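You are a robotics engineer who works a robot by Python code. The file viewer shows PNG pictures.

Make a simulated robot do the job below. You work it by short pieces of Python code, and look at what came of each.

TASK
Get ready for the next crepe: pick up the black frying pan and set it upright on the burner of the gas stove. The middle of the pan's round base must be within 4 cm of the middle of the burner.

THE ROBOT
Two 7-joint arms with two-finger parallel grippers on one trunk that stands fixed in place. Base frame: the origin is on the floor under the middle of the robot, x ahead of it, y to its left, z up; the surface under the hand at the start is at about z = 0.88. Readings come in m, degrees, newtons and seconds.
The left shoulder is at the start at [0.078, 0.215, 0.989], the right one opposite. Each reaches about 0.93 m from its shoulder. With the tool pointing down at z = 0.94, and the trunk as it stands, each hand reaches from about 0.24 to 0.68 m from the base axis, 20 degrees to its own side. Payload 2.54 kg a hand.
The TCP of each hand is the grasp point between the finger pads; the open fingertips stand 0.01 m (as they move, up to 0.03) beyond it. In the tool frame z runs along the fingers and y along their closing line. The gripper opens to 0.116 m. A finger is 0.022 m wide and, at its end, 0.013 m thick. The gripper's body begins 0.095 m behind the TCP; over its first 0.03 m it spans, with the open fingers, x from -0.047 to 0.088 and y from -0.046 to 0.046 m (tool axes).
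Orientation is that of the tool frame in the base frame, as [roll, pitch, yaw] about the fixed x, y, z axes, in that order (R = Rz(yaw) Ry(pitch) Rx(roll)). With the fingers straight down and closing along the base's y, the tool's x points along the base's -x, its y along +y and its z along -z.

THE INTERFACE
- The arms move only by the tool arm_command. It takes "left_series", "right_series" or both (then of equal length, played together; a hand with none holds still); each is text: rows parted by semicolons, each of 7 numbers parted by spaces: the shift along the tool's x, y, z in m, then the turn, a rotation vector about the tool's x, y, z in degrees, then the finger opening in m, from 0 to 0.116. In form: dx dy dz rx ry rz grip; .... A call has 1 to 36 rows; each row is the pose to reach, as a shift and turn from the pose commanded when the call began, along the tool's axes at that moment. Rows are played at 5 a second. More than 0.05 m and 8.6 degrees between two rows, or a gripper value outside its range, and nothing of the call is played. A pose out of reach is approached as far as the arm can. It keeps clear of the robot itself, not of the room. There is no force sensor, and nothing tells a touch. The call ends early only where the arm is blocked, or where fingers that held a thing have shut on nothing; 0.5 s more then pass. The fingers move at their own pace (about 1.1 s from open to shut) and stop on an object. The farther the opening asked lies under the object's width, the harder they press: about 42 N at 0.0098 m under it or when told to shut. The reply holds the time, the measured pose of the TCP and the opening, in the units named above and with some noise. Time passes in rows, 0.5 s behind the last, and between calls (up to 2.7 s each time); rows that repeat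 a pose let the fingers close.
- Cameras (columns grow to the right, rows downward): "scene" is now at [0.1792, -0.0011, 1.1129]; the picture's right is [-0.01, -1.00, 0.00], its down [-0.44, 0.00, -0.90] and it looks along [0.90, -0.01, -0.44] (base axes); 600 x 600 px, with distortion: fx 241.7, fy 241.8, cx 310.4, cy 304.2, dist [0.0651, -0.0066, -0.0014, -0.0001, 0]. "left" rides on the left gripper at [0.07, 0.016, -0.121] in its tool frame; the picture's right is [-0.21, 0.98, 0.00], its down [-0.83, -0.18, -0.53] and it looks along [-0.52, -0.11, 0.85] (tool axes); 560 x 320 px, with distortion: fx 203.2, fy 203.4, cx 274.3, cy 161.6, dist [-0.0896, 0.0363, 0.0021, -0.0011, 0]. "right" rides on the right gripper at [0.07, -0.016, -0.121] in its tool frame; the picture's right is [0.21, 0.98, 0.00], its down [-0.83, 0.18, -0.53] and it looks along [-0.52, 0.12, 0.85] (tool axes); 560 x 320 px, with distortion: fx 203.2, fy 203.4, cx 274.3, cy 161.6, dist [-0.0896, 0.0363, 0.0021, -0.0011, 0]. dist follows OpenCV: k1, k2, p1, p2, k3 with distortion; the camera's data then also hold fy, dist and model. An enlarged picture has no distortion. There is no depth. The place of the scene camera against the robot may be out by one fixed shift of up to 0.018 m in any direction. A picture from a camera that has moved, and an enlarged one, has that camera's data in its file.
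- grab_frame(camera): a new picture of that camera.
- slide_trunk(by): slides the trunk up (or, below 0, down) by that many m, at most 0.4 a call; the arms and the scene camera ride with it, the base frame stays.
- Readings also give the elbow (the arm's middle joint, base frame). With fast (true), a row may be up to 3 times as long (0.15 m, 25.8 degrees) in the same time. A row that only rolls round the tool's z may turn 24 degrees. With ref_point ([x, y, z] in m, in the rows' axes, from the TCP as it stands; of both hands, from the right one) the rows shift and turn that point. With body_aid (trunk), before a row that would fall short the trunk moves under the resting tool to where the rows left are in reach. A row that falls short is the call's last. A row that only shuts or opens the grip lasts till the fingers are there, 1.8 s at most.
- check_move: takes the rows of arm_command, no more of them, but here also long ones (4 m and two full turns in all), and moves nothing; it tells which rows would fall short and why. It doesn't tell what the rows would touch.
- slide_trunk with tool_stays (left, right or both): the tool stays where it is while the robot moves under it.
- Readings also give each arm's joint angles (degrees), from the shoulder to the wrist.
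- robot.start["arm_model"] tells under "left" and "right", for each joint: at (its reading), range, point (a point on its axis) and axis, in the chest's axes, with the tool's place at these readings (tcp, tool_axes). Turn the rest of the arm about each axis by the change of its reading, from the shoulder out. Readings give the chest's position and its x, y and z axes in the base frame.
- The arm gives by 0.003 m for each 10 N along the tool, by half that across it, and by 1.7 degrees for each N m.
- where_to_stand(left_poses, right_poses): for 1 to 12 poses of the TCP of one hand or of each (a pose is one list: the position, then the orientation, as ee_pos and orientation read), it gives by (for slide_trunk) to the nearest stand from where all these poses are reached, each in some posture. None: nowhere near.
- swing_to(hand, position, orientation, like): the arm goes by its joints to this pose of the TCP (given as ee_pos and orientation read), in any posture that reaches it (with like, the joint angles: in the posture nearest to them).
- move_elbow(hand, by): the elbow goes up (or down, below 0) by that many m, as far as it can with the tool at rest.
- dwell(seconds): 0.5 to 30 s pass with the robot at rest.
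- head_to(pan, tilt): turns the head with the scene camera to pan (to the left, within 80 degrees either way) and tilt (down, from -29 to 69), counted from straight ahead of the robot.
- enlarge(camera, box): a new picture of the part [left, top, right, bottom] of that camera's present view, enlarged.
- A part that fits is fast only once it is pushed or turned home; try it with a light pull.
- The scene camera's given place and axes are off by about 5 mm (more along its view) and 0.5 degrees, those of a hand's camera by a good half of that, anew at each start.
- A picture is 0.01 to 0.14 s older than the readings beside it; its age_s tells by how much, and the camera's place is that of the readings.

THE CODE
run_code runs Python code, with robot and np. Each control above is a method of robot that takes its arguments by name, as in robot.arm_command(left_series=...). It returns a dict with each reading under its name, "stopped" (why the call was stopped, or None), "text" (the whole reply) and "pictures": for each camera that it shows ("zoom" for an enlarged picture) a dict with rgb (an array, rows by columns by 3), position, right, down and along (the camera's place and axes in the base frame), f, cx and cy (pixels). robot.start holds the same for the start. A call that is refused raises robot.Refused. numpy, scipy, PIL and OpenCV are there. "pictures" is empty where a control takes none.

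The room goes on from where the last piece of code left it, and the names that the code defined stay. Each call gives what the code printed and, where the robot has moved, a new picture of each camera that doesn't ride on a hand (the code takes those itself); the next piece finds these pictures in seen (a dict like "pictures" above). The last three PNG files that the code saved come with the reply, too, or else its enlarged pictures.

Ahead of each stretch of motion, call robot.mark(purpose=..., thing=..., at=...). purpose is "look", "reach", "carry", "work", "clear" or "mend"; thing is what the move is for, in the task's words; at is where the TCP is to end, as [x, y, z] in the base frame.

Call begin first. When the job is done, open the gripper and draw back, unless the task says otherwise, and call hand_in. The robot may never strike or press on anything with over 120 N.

Request:
begin()

```text
The code runs in /workdir/runs/start0.
clock: 0.0
left_ee_pos: [0.3354, 0.2316, 1.183]
left_orientation: [180.0, 0.0, 180.0]
left_grip_width: 0.1162
left_joint angles: [0.0, 141.6, 44.6, 93.9, -28.6, 112.5, -140.3]
left_elbow: [0.0901, 0.4205, 1.2744]
right_ee_pos: [0.4569, -0.1498, 1.1843]
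right_orientation: [179.9, 0.0, 179.9]
right_grip_width: 0.116
right_joint angles: [149.7, 28.1, -108.9, 73.5, -42.4, 115.2, -132.4]
right_elbow: [0.2415, -0.3612, 1.2603]
trunk travel left (down, up): [-0.226, 0.063]
chest position: [0.0477, -0.0007, 0.9896]
chest axes: [[1.0, -0.0002, 0.0], [0.0002, 1.0, 0.0], [0.0, 0.0, 1.0]]
head pan, tilt: [-0.6, 26.1]
at 0 s; pictures: scene
```

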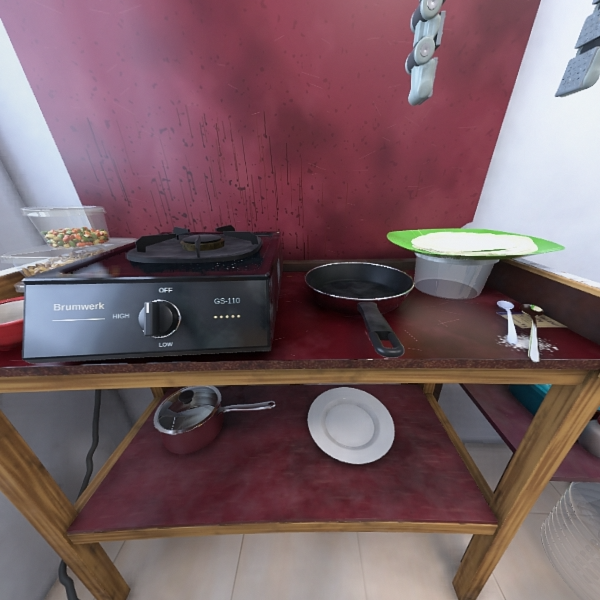

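```python
from PIL import Image
print(robot.start.keys())
print(robot.start['text'])
for k,v in robot.start['pictures'].items():
    print(k,{a:b for a,b in v.items() if a!='rgb'})
print(robot.start['arm_model'])
L=robot.grab_frame(camera='left');R=robot.grab_frame(camera='right')
print(L['text'])
L0=L['pictures']['left'];R0=R['pictures']['right']
for p in (L0,R0): print({a:b for a,b in p.items() if a!='rgb'})
Image.fromarray(L0['rgb']).resize((1120,640),Image.LANCZOS).save('l.png')
Image.fromarray(R0['rgb']).resize((1120,640),Image.LANCZOS).save('r.png')
Z=robot.enlarge(camera='scene',box=[280,230,440,390])
z0=Z['pictures']['zoom'];print({a:b for a,b in z0.items() if a!='rgb'},z0['rgb'].shape)
Image.fromarray(z0['rgb']).save('z.png')
```

```text
dict_keys(['stopped', 'text', 'clock', 'left_ee_pos', 'left_orientation', 'left_grip_width', 'left_joint angles', 'left_elbow', 'right_ee_pos', 'right_orientation', 'right_grip_width', 'right_joint angles', 'right_elbow', 'trunk travel left (down, up)', 'chest position', 'chest axes', 'head pan, tilt', 'pictures', 'arm_model'])
clock: 0.0
left_ee_pos: [0.3354, 0.2316, 1.183]
left_orientation: [180.0, 0.0, 180.0]
left_grip_width: 0.1162
left_joint angles: [0.0, 141.6, 44.6, 93.9, -28.6, 112.5, -140.3]
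left_elbow: [0.0901, 0.4205, 1.2744]
right_ee_pos: [0.4569, -0.1498, 1.1843]
right_orientation: [179.9, 0.0, 179.9]
right_grip_width: 0.116
right_joint angles: [149.7, 28.1, -108.9, 73.5, -42.4, 115.2, -132.4]
right_elbow: [0.2415, -0.3612, 1.2603]
trunk travel left (down, up): [-0.226, 0.063]
chest position: [0.0477, -0.0007, 0.9896]
chest axes: [[1.0, -0.0002, 0.0], [0.0002, 1.0, 0.0], [0.0, 0.0, 1.0]]
head pan, tilt: [-0.6, 26.1]
scene {'position': array([ 1.7920e-01, -1.1000e-03,  1.1129e+00]), 'right': array([-0.0103, -0.9999,  0.    ]), 'down': array([-0.4392,  0.0045, -0.8984]), 'along': array([ 0.8983, -0.0093, -0.4392]), 'f': 241.7, 'cx': 310.4, 'cy': 304.2, 'fy': 241.8, 'dist': array([ 0.0651, -0.0066, -0.0014, -0.0001,  0.    ]), 'model': 'radial', 'age_s': 0.055}
right {'position': array([ 0.3871, -0.1662,  1.3038]), 'right': array([-2.146e-01,  9.767e-01, -4.000e-04]), 'down': array([0.8247, 0.1814, 0.5357]), 'along': array([ 0.5233,  0.1146, -0.8445]), 'f': 203.2, 'cx': 274.3, 'cy': 161.6, 'fy': 203.4, 'dist': array([-0.0896,  0.0363,  0.0021, -0.0011,  0.    ]), 'model': 'radial', 'age_s': 0.037}
left {'position': array([0.2646, 0.2469, 1.3049]), 'right': array([2.141e-01, 9.768e-01, 3.000e-04]), 'down': array([ 0.8261, -0.1813,  0.5335]), 'along': array([ 0.5212, -0.1141, -0.8457]), 'f': 203.2, 'cx': 274.3, 'cy': 161.6, 'fy': 203.4, 'dist': array([-0.0896,  0.0363,  0.0021, -0.0011,  0.    ]), 'model': 'radial', 'age_s': 0.033}
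{'left': {'at': [0.0, 141.59, 44.59, 93.88, -28.61, 112.46, -140.26], 'range': [[-66.0, 170.0], [-23.0, 147.0], [-147.0, 147.0], [2.0, 144.0], [-164.0, 164.0], [-115.0, 115.0], [-172.0, 172.0]], 'point': [[0.03, 0.1506, 0.0], [0.03, 0.215, 0.0], [0.03, 0.2802, 0.0823], [0.0443, 0.4215, 0.283], [0.1225, 0.3688, 0.3408], [0.2868, 0.2322, 0.4291], [0.2868, 0.2322, 0.3741]], 'axis': [[0.0, -1.0, 0.0], [1.0, 0.0, -0.0001], [-0.0001, -0.6213, -0.7835], [0.702, 0.558, -0.4425], [-0.7105, 0.5909, -0.3821], [0.6395, 0.7688, 0.0], [0.0, 0.0, 1.0]], 'slides': [False, False, False, False, False, False, False], 'tcp': [0.2868, 0.2322, 0.1941], 'tool_axes': [[-1.0, 0.0001, 0.0], [0.0001, 1.0, 0.0], [0.0, 0.0, -1.0]]}, 'right': {'at': [149.65, 28.11, -108.94, 73.55, -42.36, 115.16, -132.39], 'range': [[-66.0, 170.0], [-23.0, 147.0], [-147.0, 147.0], [2.0, 144.0], [-164.0, 164.0], [-115.0, 115.0], [-172.0, 172.0]], 'point': [[0.03, -0.1506, 0.0], [0.03, -0.215, 0.0], [0.0768, -0.2645, 0.0799], [0.1961, -0.3632, 0.2708], [0.2682, -0.3044, 0.3307], [0.4094, -0.1503, 0.4294], [0.4095, -0.1502, 0.3744]], 'axis': [[0.0, -1.0, 0.0], [0.863, 0.0, -0.5053], [0.4457, -0.4711, 0.7612], [-0.739, 0.2862, 0.6099], [0.6108, 0.6667, 0.4272], [-0.7376, 0.6752, 0.0008], [0.0009, 0.0022, -1.0]], 'slides': [False, False, False, False, False, False, False], 'tcp': [0.4096, -0.1498, 0.1944], 'tool_axes': [[-1.0, 0.0013, -0.0009], [0.0013, 1.0, 0.0022], [0.0009, 0.0022, -1.0]]}}
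taken
{'position': array([0.2646, 0.2469, 1.3049]), 'right': array([2.141e-01, 9.768e-01, 3.000e-04]), 'down': array([ 0.8261, -0.1813,  0.5335]), 'along': array([ 0.5212, -0.1141, -0.8457]), 'f': 203.2, 'cx': 274.3, 'cy': 161.6, 'fy': 203.4, 'dist': array([-0.0896,  0.0363,  0.0021, -0.0011,  0.    ]), 'model': 'radial', 'age_s': 0.033}
{'position': array([ 0.3871, -0.1662,  1.3038]), 'right': array([-2.146e-01,  9.767e-01, -4.000e-04]), 'down': array([0.8247, 0.1814, 0.5357]), 'along': array([ 0.5233,  0.1146, -0.8445]), 'f': 203.2, 'cx': 274.3, 'cy': 161.6, 'fy': 203.4, 'dist': array([-0.0896,  0.0363,  0.0021, -0.0011,  0.    ]), 'model': 'radial', 'age_s': 0.037}
{'position': array([ 1.7920e-01, -1.1000e-03,  1.1129e+00]), 'right': array([-0.0103, -0.9999,  0.    ]), 'down': array([-0.4392,  0.0045, -0.8984]), 'along': array([ 0.8983, -0.0093, -0.4392]), 'f': 914.0, 'cx': 116.4, 'cy': 278.1, 'age_s': 0.055} (600, 600, 3)
at 0 s; pictures: l.png, r.png, z.png
```

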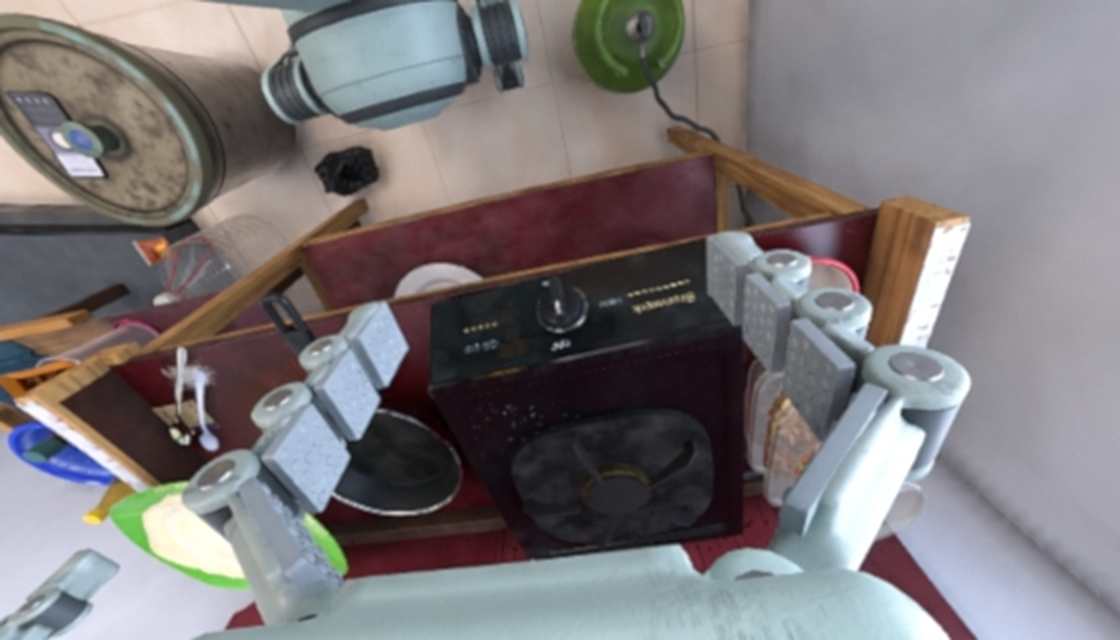

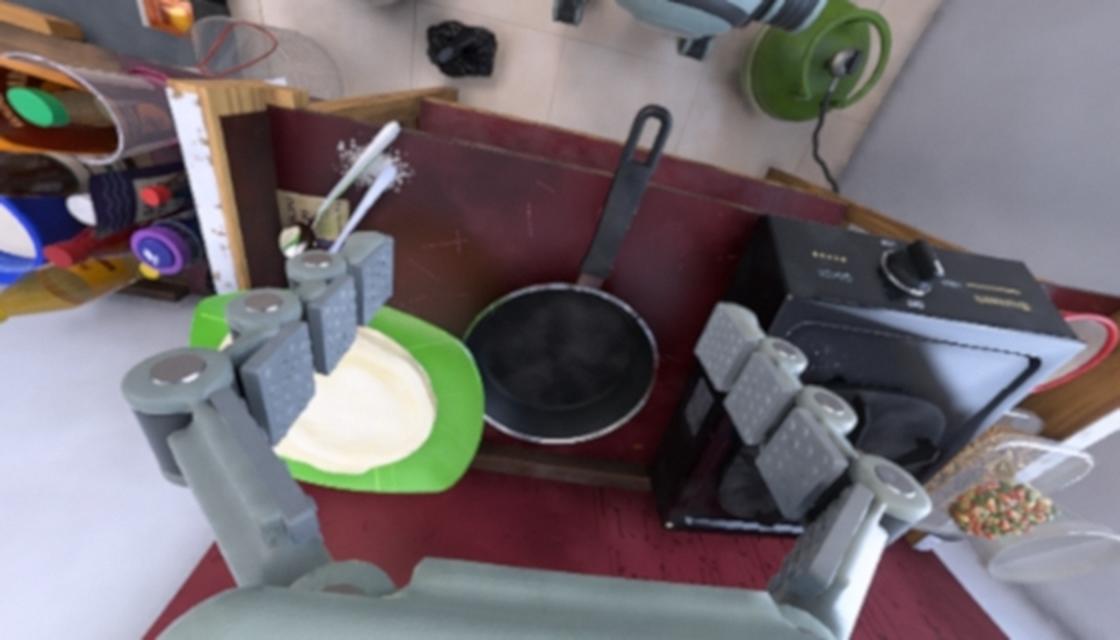

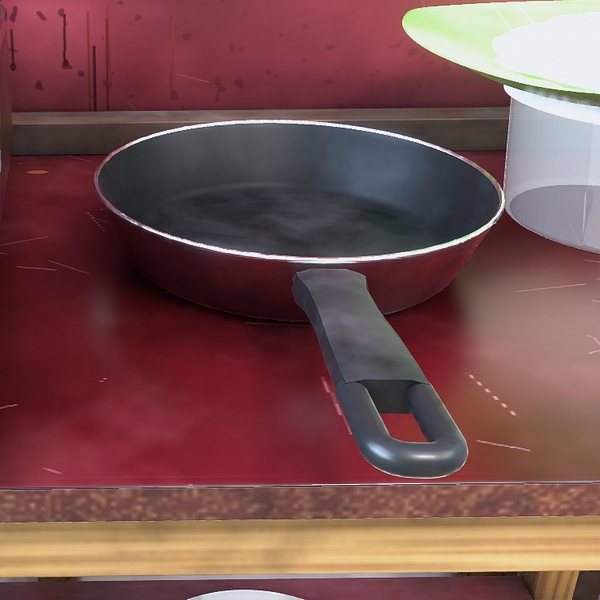

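```python
import cv2
def enl(cam,box,name):
    z=robot.enlarge(camera=cam,box=box)['pictures']['zoom']
    Image.fromarray(z['rgb']).save(name); print(name,z['rgb'].shape,z['f'],z['cx'],z['cy']); return z
zs=enl('scene',[110,180,290,360],'zs.png')
zl=enl('left',[230,170,390,290],'zl.png')
zr=enl('right',[200,40,400,240],'zr.png')
S0=robot.start['pictures']['scene']
def ray(p,u,v):
    if 'dist' in p:
        K=np.array([[p['f'],0,p['cx']],[0,p['fy'],p['cy']],[0,0,1]])
        x,y=cv2.undistortPointsIter(np.array([[[u,v]]],float),K,np.array(p['dist'],float),None,None,(3,100,1e-9))[0,0]
    else: x,y=(u-p['cx'])/p['f'],(v-p['cy'])/p['f']
    d=p['right']*x+p['down']*y+p['along']; return np.array(p['position']),d/np.linalg.norm(d)
def atz(p,u,v,z):
    o,d=ray(p,u,v); return o+d*(z-o[2])/d[2]
def tri(*obs):
    A=np.zeros((3,3));b=np.zeros(3);rs=[]
    for p,u,v in obs:
        o,d=ray(p,u,v);M=np.eye(3)-np.outer(d,d);A+=M;b+=M@o;rs.append((o,M))
    X=np.linalg.solve(A,b);return X,[np.linalg.norm(M@(X-o)) for o,M in rs]
def proj(p,X):
    X=np.atleast_2d(X)-p['position'];x=X@p['right']/(X@p['along']);y=X@p['down']/(X@p['along'])
    if 'dist' in p:
        k1,k2,p1,p2,k3=p['dist'];r=x*x+y*y;s=1+k1*r+k2*r*r+k3*r**3
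        x,y=x*s+2*p1*x*y+p2*(r+2*x*x),y*s+p1*(r+2*y*y)+2*p2*x*y
    return np.stack([p['f']*x+p['cx'],p.get('fy',p['f'])*y+p['cy']],1)
```

```text
zs.png (600, 600, 3) 817.1 659.3 411.9
zl.png (318, 560, 3) 513.8 183.8 -21.3
zr.png (318, 560, 3) 308.0 237.6 194.9
at 0 s; pictures: zs.png, zl.png, zr.png
```

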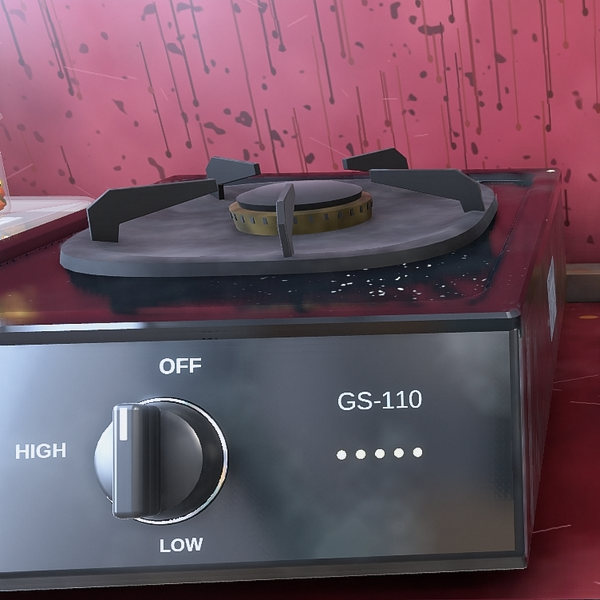

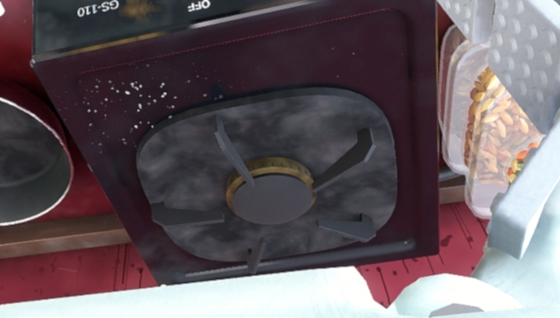

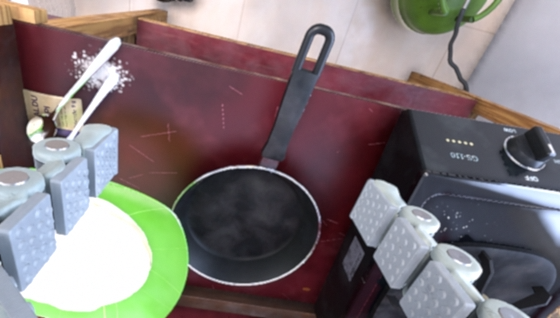

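```python
def enl2(cam,box,name,s=2):
    z=robot.enlarge(camera=cam,box=box)['pictures']['zoom']
    im=Image.fromarray(z['rgb']);im.resize((im.width*s,im.height*s),Image.LANCZOS).save(name); print(name,z['rgb'].shape,z['f'],z['cx'],z['cy']); return z
zs2=enl2('scene',[120,175,270,325],'zs.png')
zl2=enl2('left',[245,200,375,280],'zl.png')
zr2=enl2('right',[230,45,400,150],'zr.png')
```

```text
zs.png (600, 600, 3) 985.5 755.2 515.3
zl.png (318, 560, 3) 764.1 138.6 -144.8
zr.png (318, 560, 3) 579.2 155.7 351.2
at 0 s; pictures: zs.png, zl.png, zr.png
```

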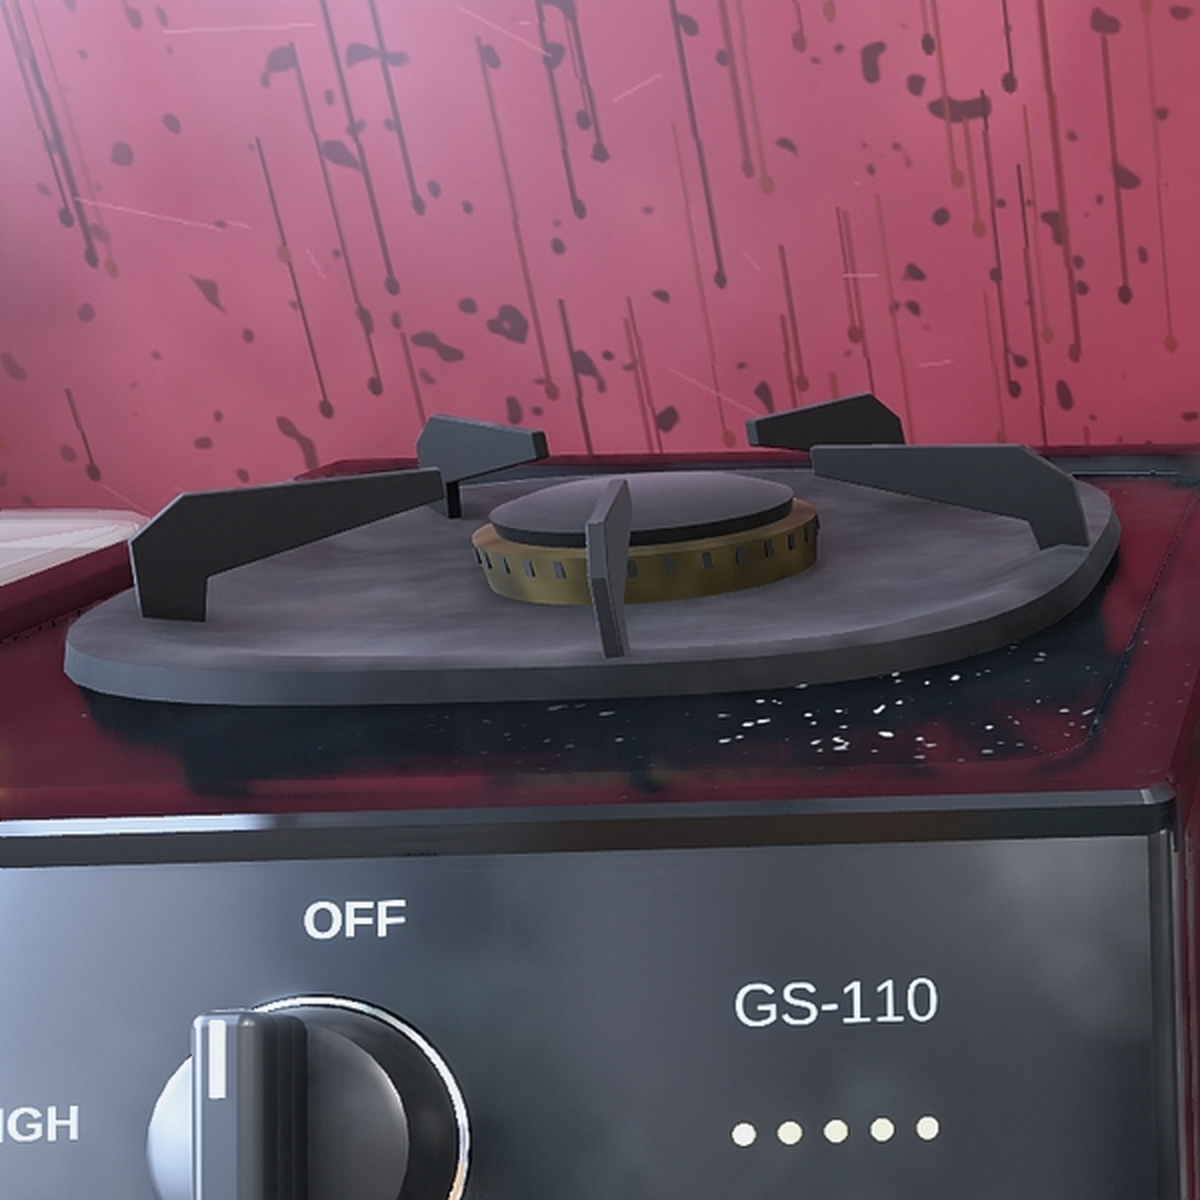

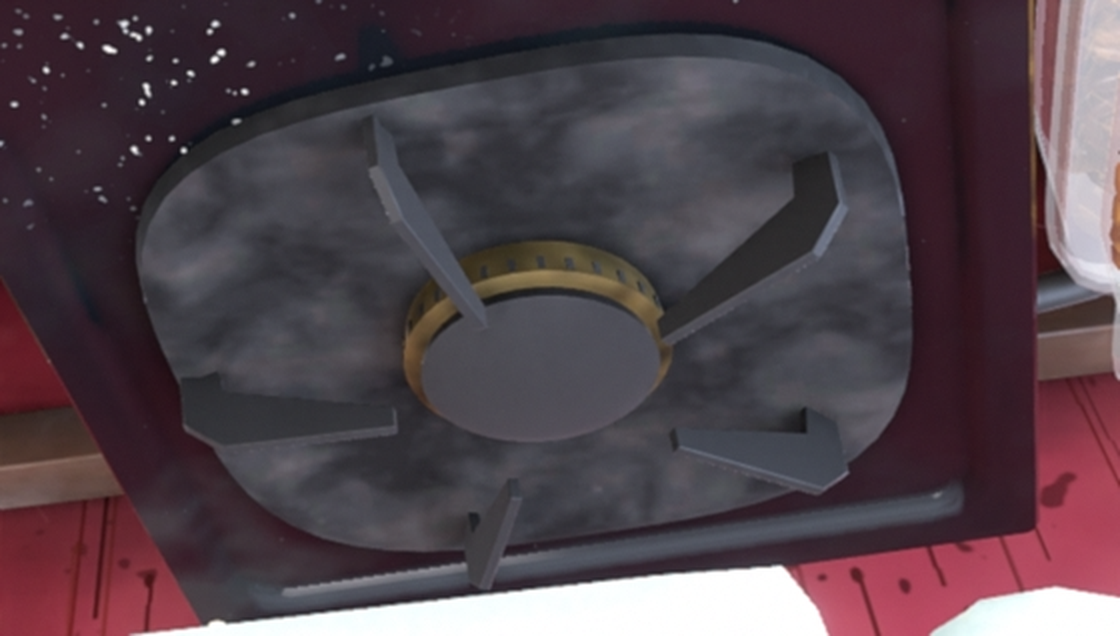

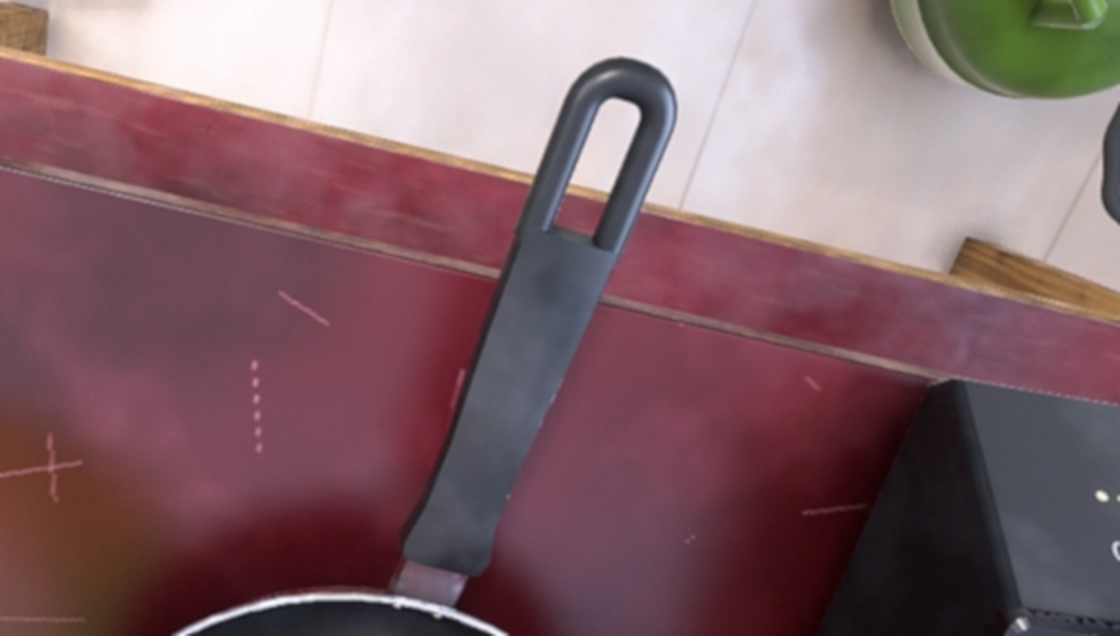

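```python
np.set_printoptions(precision=4,suppress=True)
def h(p,u,v,s=2): return (p,(u+.5)/s-.5,(v+.5)/s-.5)
print('cap',tri(h(zs2,641,500),h(zl2,541,366)))
for n,a,b in [('near in',(620,480),(483,325)),('left in',(440,469),(668,344)),('farleft in',(540,432),(676,448)),('farright in',(752,421),(513,494)),('right in',(813,447),(395,432)),
 ('near out',(596,522),(394,218)),('left out',(183,494),(819,254)),('farleft out',(438,415),(818,493)),('farright out',(868,393),(482,588)),('right out',(1024,446),(222,446))]:
    print(n,tri(h(zs2,*a),h(zl2,*b)))
print('handle')
print('shoulder L',tri((z0,344,382),h(zr2,617,252)))
print('shoulder R',tri((z0,430,382),h(zr2,519,236)))
print('tip',tri((z0,415,462),h(zr2,630,72)))
print('neck L',tri((z0,297,273),h(zr2,488,570)))
print('neck R',tri((z0,363,273),h(zr2,405,553)))
print('tip LR',tri(h(L0,272,297),h(zr2,630,65)))
print('corner',tri((zs,515,314),(zl,34,62),h(zr2,1018,624)))
print('corner LR',tri((zl,34,62),h(zr2,1018,624)))
print('corner SR',tri((zs,515,314),h(zr2,1018,624)))
print('corner SL',tri((zs,515,314),(zl,34,62)))
print('table dash',tri((z0,471,376),h(zr2,259,450)),tri((z0,514,414),h(zr2,254,364)))
zr3=enl2('right',[215,130,345,235],'zr.png')
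zs3=enl2('scene',[290,210,440,360],'zs.png')
zl3=enl2('left',[50,135,250,300],'zl.png')
```

```text
cap (array([0.7169, 0.2311, 1.0047]), [np.float64(0.006334022363950354), np.float64(0.0063340223639504045)])
near in (array([0.6736, 0.217 , 1.0179]), [np.float64(0.006312451504450161), np.float64(0.006312451504450285)])
left in (array([0.6951, 0.2711, 1.0172]), [np.float64(0.005793865351195282), np.float64(0.005793865351195193)])
farleft in (array([0.7498, 0.2692, 1.0174]), [np.float64(0.005930518171687673), np.float64(0.005930518171687681)])
farright in (array([0.7632, 0.2142, 1.0181]), [np.float64(0.005925288052047141), np.float64(0.005925288052047064)])
right in (array([0.7187, 0.1825, 1.0187]), [np.float64(0.0052782703054905485), np.float64(0.005278270305490806)])
near out (array([0.618 , 0.1998, 1.0194]), [np.float64(0.005870124099051101), np.float64(0.0058701240990511805)])
left out (array([0.6623, 0.3173, 1.0175]), [np.float64(0.00587270930854014), np.float64(0.005872709308540129)])
farleft out (array([0.7847, 0.3138, 1.0173]), [np.float64(0.005184356097579143), np.float64(0.00518435609757944)])
farright out (array([0.8176, 0.196 , 1.0182]), [np.float64(0.005544974597026568), np.float64(0.00554497459702659)])
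right out (array([0.7149, 0.1261, 1.0189]), [np.float64(0.006036950482797569), np.float64(0.0060369504827978895)])
handle
shoulder L (array([ 0.4324, -0.0721,  0.9546]), [np.float64(0.006272282079771912), np.float64(0.006272282079771897)])
shoulder R (array([ 0.434 , -0.1005,  0.9533]), [np.float64(0.006493104569798147), np.float64(0.006493104569798132)])
tip (array([ 0.3893, -0.0832,  0.9544]), [np.float64(0.004909033181902918), np.float64(0.00490903318190294)])
neck L (array([ 0.5406, -0.077 ,  0.9428]), [np.float64(0.007828658388847972), np.float64(0.007828658388847968)])
neck R (array([ 0.5407, -0.106 ,  0.9423]), [np.float64(0.007661332690296236), np.float64(0.0076613326902962835)])
tip LR (array([ 0.3914, -0.0766,  0.9441]), [np.float64(0.0011349654953886259), np.float64(0.0011349654953885571)])
corner (array([0.5046, 0.0672, 0.9994]), [np.float64(0.011150224141814978), np.float64(0.006515080327440545), np.float64(0.006507762622796109)])
corner LR (array([0.5031, 0.0746, 0.9995]), [np.float64(0.00010418394620699487), np.float64(0.00010418394620717002)])
corner SR (array([0.4982, 0.06  , 1.0066]), [np.float64(0.007086945315863993), np.float64(0.007086945315864262)])
corner SL (array([0.5156, 0.0627, 0.9907]), [np.float64(0.006682800659089407), np.float64(0.006682800659089213)])
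table dash (array([ 0.5336, -0.1593,  0.893 ]), [np.float64(0.007282019534297575), np.float64(0.007282019534297581)]) (array([ 0.503 , -0.1667,  0.8929]), [np.float64(0.006997424594877271), np.float64(0.006997424594877311)])
zr.png (318, 560, 3) 605.5 262.0 95.5
zs.png (600, 600, 3) 975.3 84.1 375.5
zl.png (318, 560, 3) 372.9 519.2 52.5
at 0 s; pictures: zr.png, zs.png, zl.png
```

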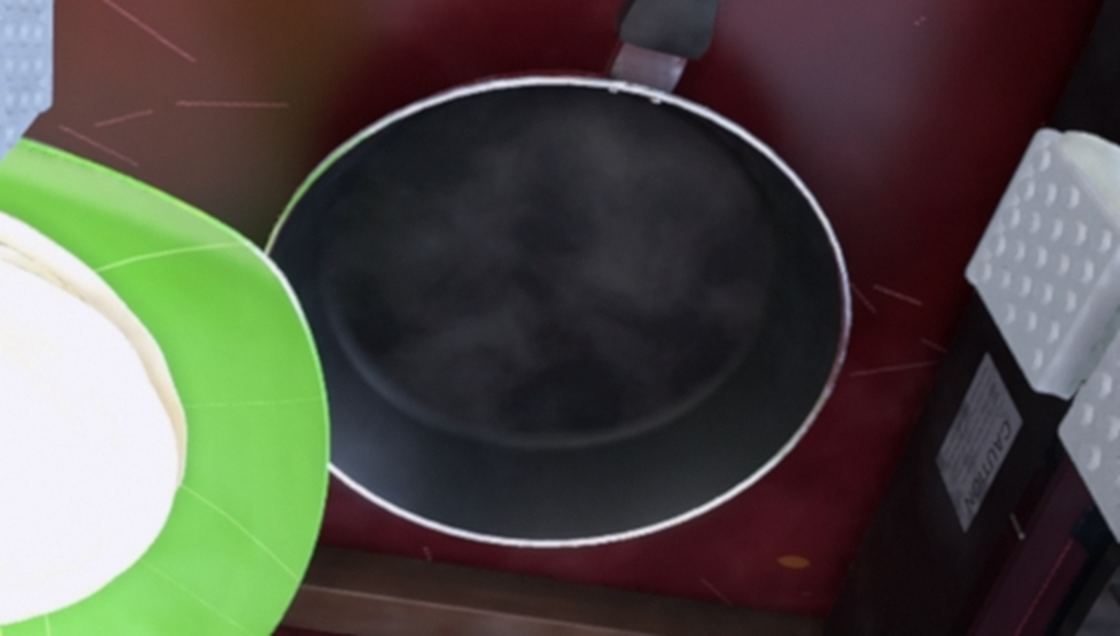

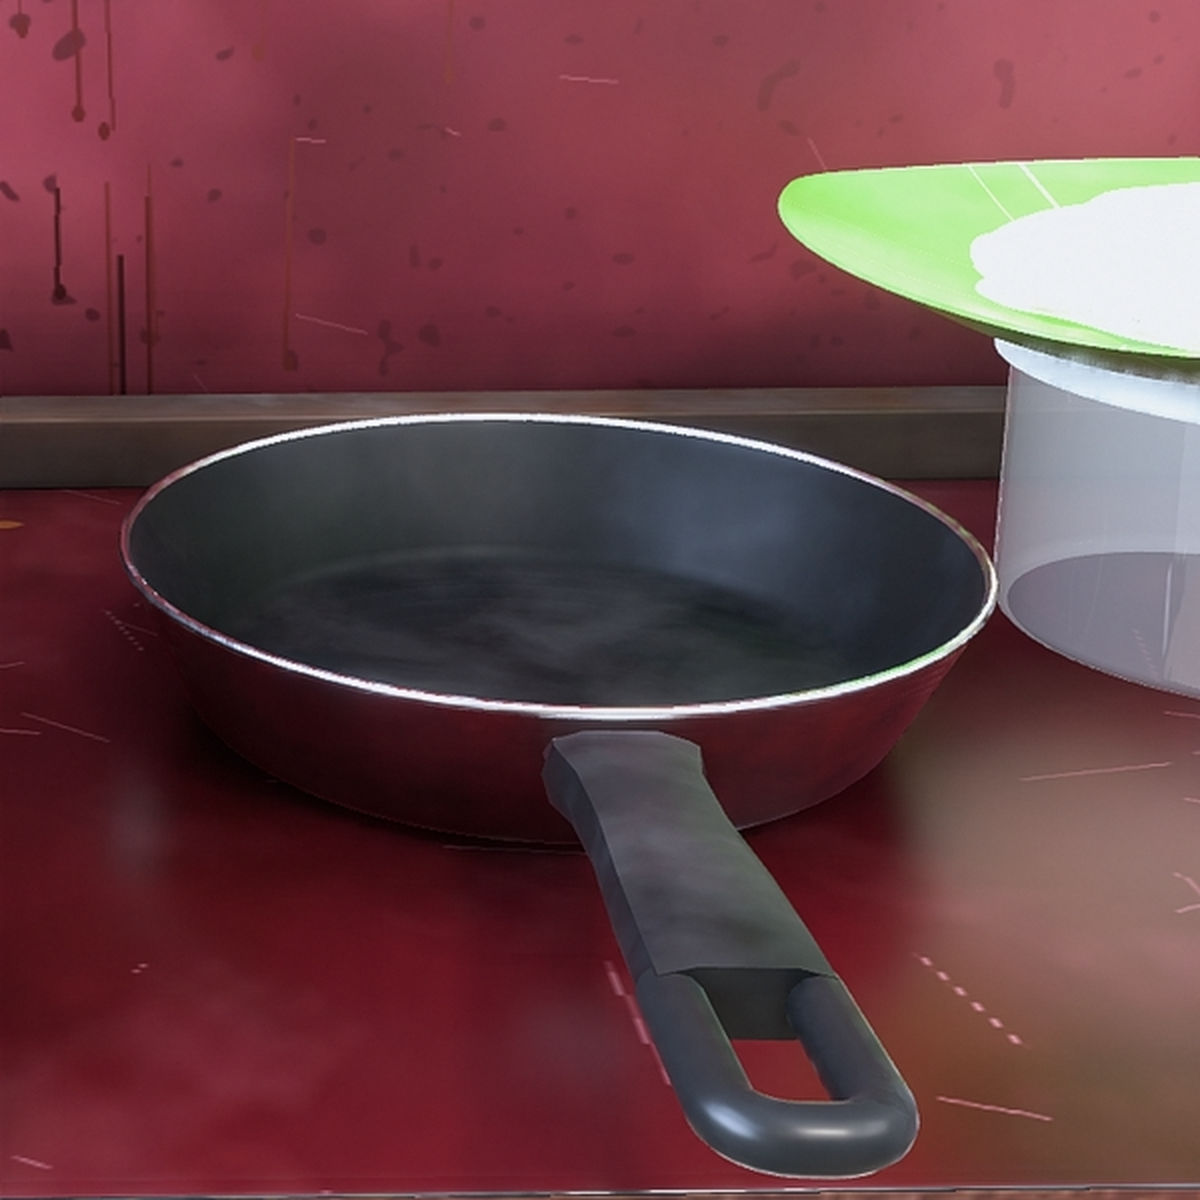

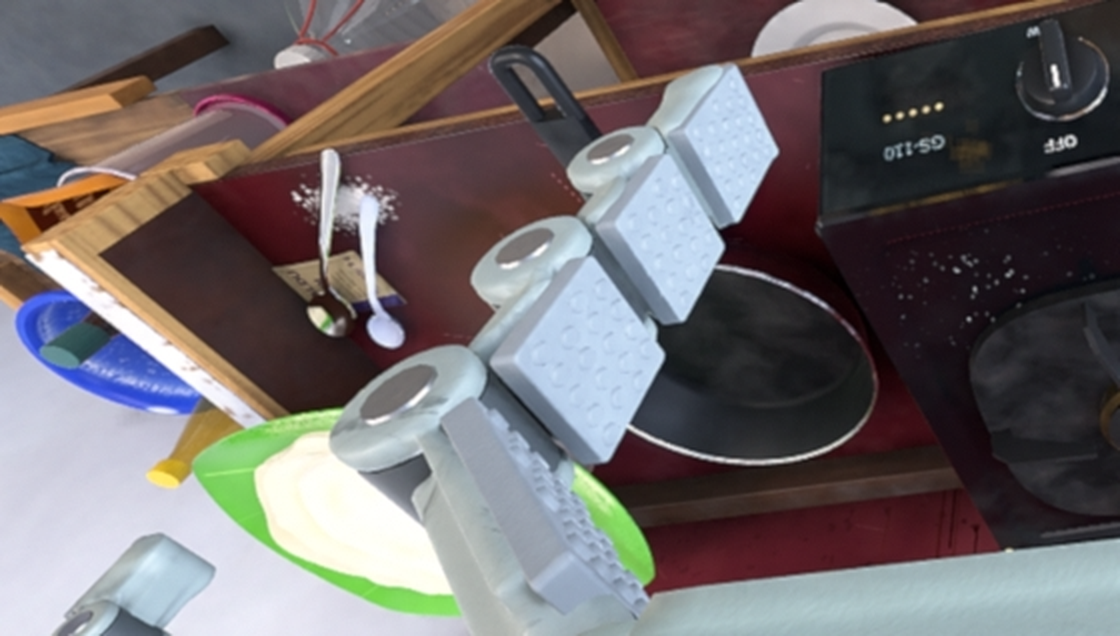

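```python
zr4=enl2('right',[370,95,550,205],'zr.png')
zl4=enl2('left',[200,115,380,215],'zl.png')
zs4=enl2('scene',[10,200,290,400],'zs.png')
```

```text
zr.png (318, 560, 3) 555.2 -245.7 194.1
zl.png (318, 560, 3) 617.0 229.1 148.9
zs.png (600, 600, 3) 559.5 646.5 309.0
at 0 s; pictures: zr.png, zl.png, zs.png
```

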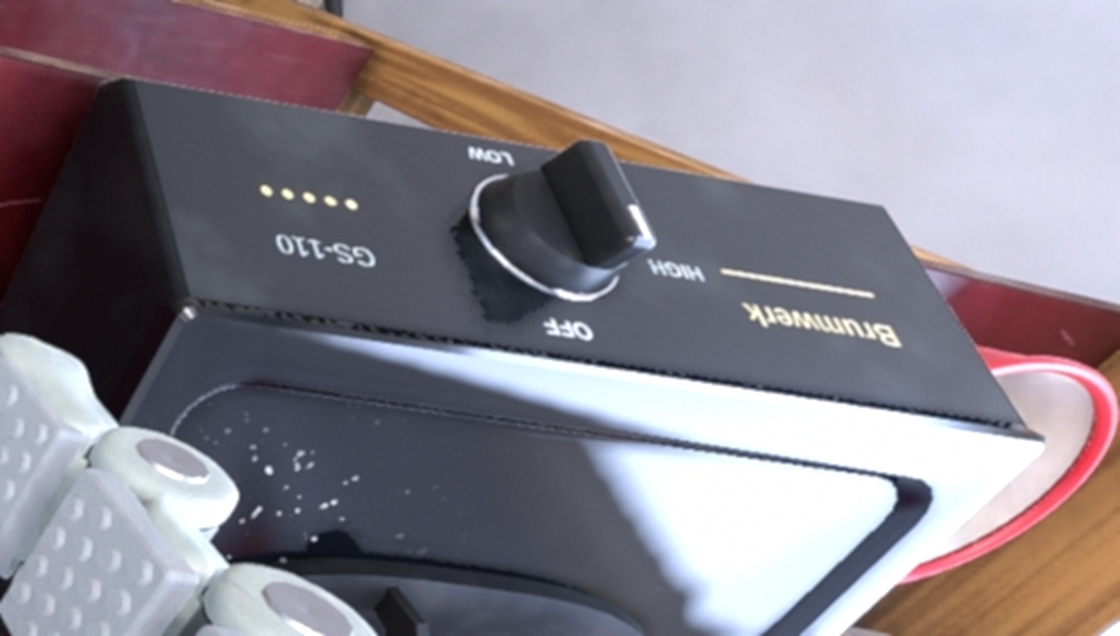

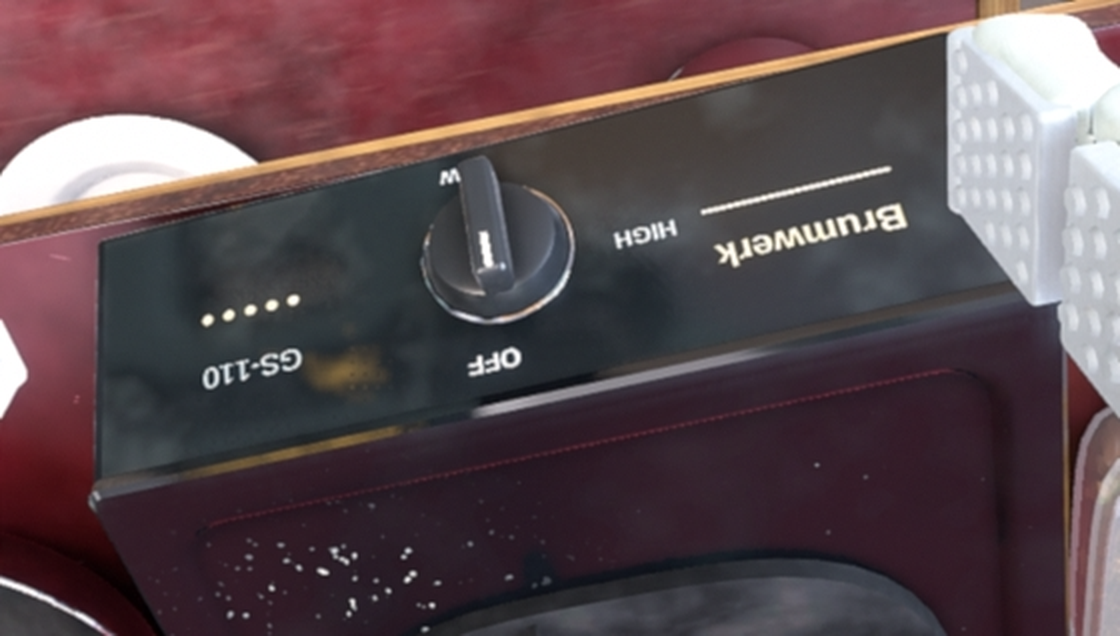

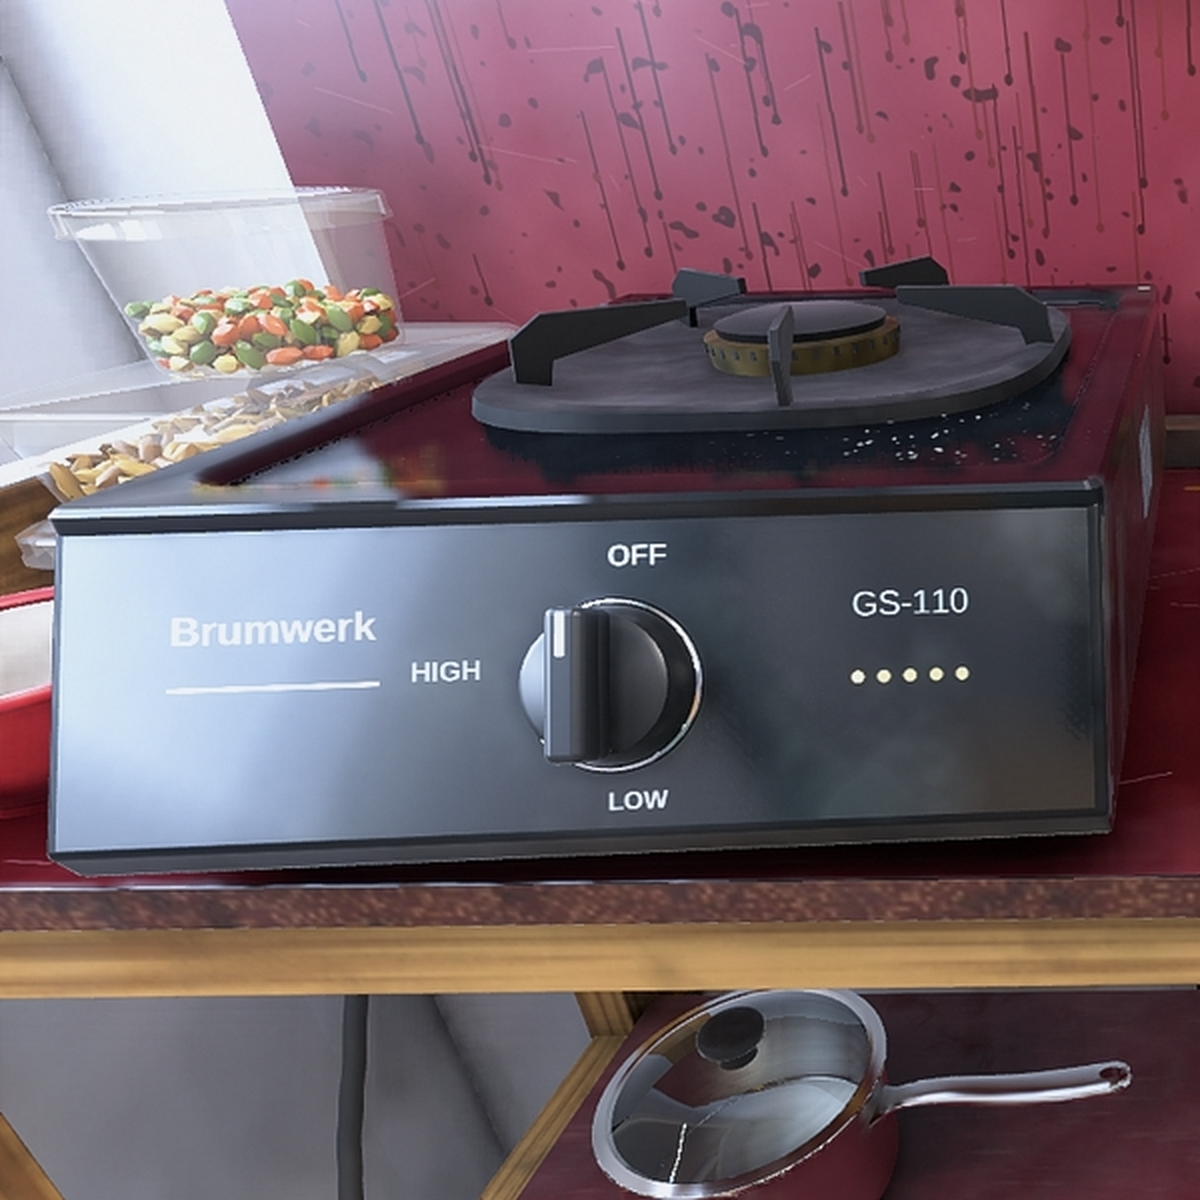

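```python
from scipy.optimize import least_squares
from scipy.spatial.transform import Rotation as Rot
pts={
'dotR':[('s',h(zs4,962,673)),('l',h(zl4,208,320)),('r',h(zr4,266,190))],
'dotL':[('s',h(zs4,857,677)),('l',h(zl4,293,300)),('r',h(zr4,351,205))],
'lineR':[('s',h(zs4,379,684)),('l',h(zl4,702,212)),('r',h(zr4,722,271))],
'lineL':[('s',h(zs4,167,691)),('l',h(zl4,890,169)),('r',h(zr4,874,295))],
'OFF':[('s',h(zs4,637,555)),('l',h(zl4,495,362)),('r',h(zr4,568,330))],
'shL':[('s',h(zs3,655,972)),('r',h(zr2,617,252))],
'shR':[('s',h(zs3,836,974)),('r',h(zr2,521,238))],
'neckL':[('s',h(zs3,556,741)),('r',h(zr2,488,570))],
'neckR':[('s',h(zs3,697,744)),('r',h(zr2,405,553))],
'tip':[('s',h(zs3,812,1137)),('r',h(zr2,627,78)),('l',h(zl3,507,56))],
'dash1':[('s',h(zs3,923,960)),('r',h(zr2,259,448))],
'dash2':[('s',h(zs3,1015,1040)),('r',h(zr2,254,366))],
'scr1':[('s',h(zs3,1024,779)),('r',h(zr3,287,105))],
'scr2':[('s',h(zs3,1170,764)),('r',h(zr3,177,103))],
'scr3':[('s',h(zs3,939,1099)),('r',h(zr2,328,324))],
'scr4':[('s',h(zs3,1051,1118)),('r',h(zr2,279,292))],
'spot':[('s',(z0,37,172)),('r',h(zr3,793,562))],
'cap':[('s',h(zs2,641,500)),('l',h(zl2,541,366))],
}
for n,a,b in [('near in',(620,480),(483,325)),('left in',(440,469),(668,344)),('farleft in',(540,432),(676,448)),('farright in',(752,421),(513,494)),('right in',(813,447),(395,432)),
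 ('near out',(596,522),(394,218)),('left out',(183,494),(819,254)),('farleft out',(438,415),(818,493)),('farright out',(868,393),(482,588)),('right out',(1024,446),(222,446))]:
    pts[n]=[('s',h(zs2,*a)),('l',h(zl2,*b))]
rim=[('r',h(zr3,*q)) for q in [(270,250),(330,160),(440,97),(550,79),(700,107),(800,183),(848,300),(820,405),(700,512),(550,544),(420,521),(335,470)]]+\
 [('s',h(zs3,*q)) for q in [(125,540),(180,473),(300,432),(500,416),(700,434),(900,493),(994,585),(940,654),(800,698),(640,714),(400,691),(230,642)]]+\
 [('l',h(zl3,*q)) for q in [(730,268),(820,303),(876,385),(840,442),(750,462),(640,432)]]
def corr(p,c):
    q=dict(p);Rm=Rot.from_rotvec(c[3:]).as_matrix();q['position']=p['position']+c[:3]
    for k in('right','down','along'):q[k]=Rm@p[k]
    return q
names=list(pts);ci={'s':0,'l':1,'r':2}
tab=['dash1','dash2','scr1','scr2','scr3','scr4','spot']; sup=[n for n in names if n.endswith(' in') or n.endswith(' out')]
th=np.linspace(0,2*np.pi,1500)
def res(x):
    C=x[:18].reshape(3,6);cx,cy,cz,r,zt,zsup=x[18:24];P=x[24:].reshape(-1,3);o=[]
    for n,X in zip(names,P):
        for c,(p,u,v) in pts[n]:
            o+=list((proj(corr(p,C[ci[c]]),X)[0]-[u,v])/(2.5 if n in('tip','cap','neckL','neckR','shL','shR') else 0.8))
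        if n in tab:o.append((X[2]-zt)/.0005)
        if n in sup:o.append((X[2]-zsup)/.001)
    for c,(p,u,v) in rim:
        X=atz(corr(p,C[ci[c]]),u,v,cz);o.append((np.hypot(X[0]-cx,X[1]-cy)-r)/.001)
    o+=list(C[0,:3]/.011)+list(C[1:,:3].ravel()/.003)+list(C[0,3:]/np.radians(.5))+list(C[1:,3:].ravel()/np.radians(.3))
    return np.array(o)
x0=np.r_[np.zeros(18),.66,-.09,.93,.11,.88,1.018,np.concatenate([tri(*[o for c,o in pts[n]])[0] for n in names])]
s=least_squares(res,x0,loss='soft_l1',x_scale=.01);x=s.x
print(s.cost,len(s.fun),np.abs(s.fun).max());C=x[:18].reshape(3,6);print(C[:,:3],np.degrees(C[:,3:]));print('rim,table,sup',x[18:24])
P=dict(zip(names,x[24:].reshape(-1,3)))
for n in names:print(n,P[n])
print('burner',np.mean([P[n] for n in sup],0))
for z in(.98,1.0,1.02):
    print(z,[atz(corr(zr3,C[2]),*h(zr3,*q)[1:],z)[:2] for q in [(20,140),(170,195),(265,250),(310,340),(330,450),(305,570),(275,630)]])
    print('  ',[atz(corr(zs3,C[0]),*h(zs3,*q)[1:],z)[:2] for q in [(1190,355),(1000,325),(860,275),(780,210),(800,178),(970,163)]])
```

```text
13.801561284065631 189 1.2759562269685887
[[-0.0035  0.0133  0.0015]
 [-0.0002 -0.0006  0.0003]
 [ 0.0005 -0.0001 -0.0004]] [[ 0.3906 -0.0342  0.2493]
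 [-0.2369 -0.0146  0.0435]
 [-0.1269  0.1967 -0.1547]]
rim,table,sup [ 0.6813 -0.0923  0.9324  0.1149  0.8842  1.0287]
dotR [0.4727 0.1116 0.952 ]
dotL [0.4712 0.1426 0.9519]
lineR [0.4654 0.2813 0.9542]
lineL [0.4622 0.3408 0.9543]
OFF [0.4872 0.2083 0.9857]
shL [ 0.4361 -0.065   0.9478]
shR [ 0.4381 -0.0941  0.946 ]
neckL [ 0.5466 -0.0703  0.9352]
neckR [ 0.5469 -0.1002  0.9341]
tip [ 0.3931 -0.077   0.9483]
dash1 [ 0.5395 -0.1541  0.8842]
dash2 [ 0.5091 -0.1622  0.8841]
scr1 [ 0.6261 -0.2108  0.8843]
scr2 [ 0.6344 -0.2527  0.8842]
scr3 [ 0.489  -0.1393  0.8841]
scr4 [ 0.4822 -0.1584  0.8843]
spot [0.833  0.0696 0.8839]
cap [0.6931 0.2341 1.0159]
near in [0.6523 0.2206 1.0284]
left in [0.6716 0.2722 1.0282]
farleft in [0.7235 0.2704 1.0285]
farright in [0.7373 0.2181 1.0287]
right in [0.6957 0.188  1.0289]
near out [0.5997 0.2042 1.0293]
left out [0.6399 0.3161 1.0284]
farleft out [0.7556 0.3128 1.0287]
farright out [0.7893 0.201  1.0288]
right out [0.6931 0.1339 1.0287]
burner [0.6958 0.2337 1.0287]
0.98 [array([ 0.6013, -0.2793]), array([ 0.6117, -0.233 ]), array([ 0.6265, -0.2015]), array([ 0.6608, -0.1827]), array([ 0.7104, -0.1694]), array([ 0.7765, -0.1708]), array([ 0.8152, -0.1785])]
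   [array([ 0.6856, -0.261 ]), array([ 0.7197, -0.2239]), array([ 0.7846, -0.2055]), array([ 0.8912, -0.2113]), array([ 0.956 , -0.2378]), array([ 0.9872, -0.3158])]
1.0 [array([ 0.5881, -0.2723]), array([ 0.5978, -0.2289]), array([ 0.6117, -0.1993]), array([ 0.6439, -0.1817]), array([ 0.6904, -0.1692]), array([ 0.7525, -0.1705]), array([ 0.7887, -0.1778])]
   [array([ 0.6097, -0.2204]), array([ 0.6388, -0.1887]), array([ 0.694 , -0.1731]), array([ 0.7847, -0.178 ]), array([ 0.8399, -0.2006]), array([ 0.8664, -0.267 ])]
1.02 [array([ 0.5749, -0.2653]), array([ 0.584 , -0.2247]), array([ 0.5969, -0.1972]), array([ 0.627 , -0.1807]), array([ 0.6705, -0.169 ]), array([ 0.7284, -0.1702]), array([ 0.7623, -0.177 ])]
   [array([ 0.5339, -0.1797]), array([ 0.5579, -0.1536]), array([ 0.6034, -0.1407]), array([ 0.6783, -0.1448]), array([ 0.7238, -0.1634]), array([ 0.7457, -0.2182])]
at 0 s; pictures: none, as the robot has not moved
```

```python
zr5=enl2('right',[320,135,480,290],'zr.png')
zs5=enl2('scene',[340,280,425,365],'zs.png')
zs6=enl2('scene',[370,0,480,110],'zs6.png',1)
```

```text
zr.png (318, 560, 3) 396.2 21.9 55.9
zs.png (600, 600, 3) 1713.5 -205.4 170.9
zs6.png (600, 600, 3) 1384.4 -315.9 1626.8
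at 0 s; pictures: zr.png, zs.png, zs6.png
```

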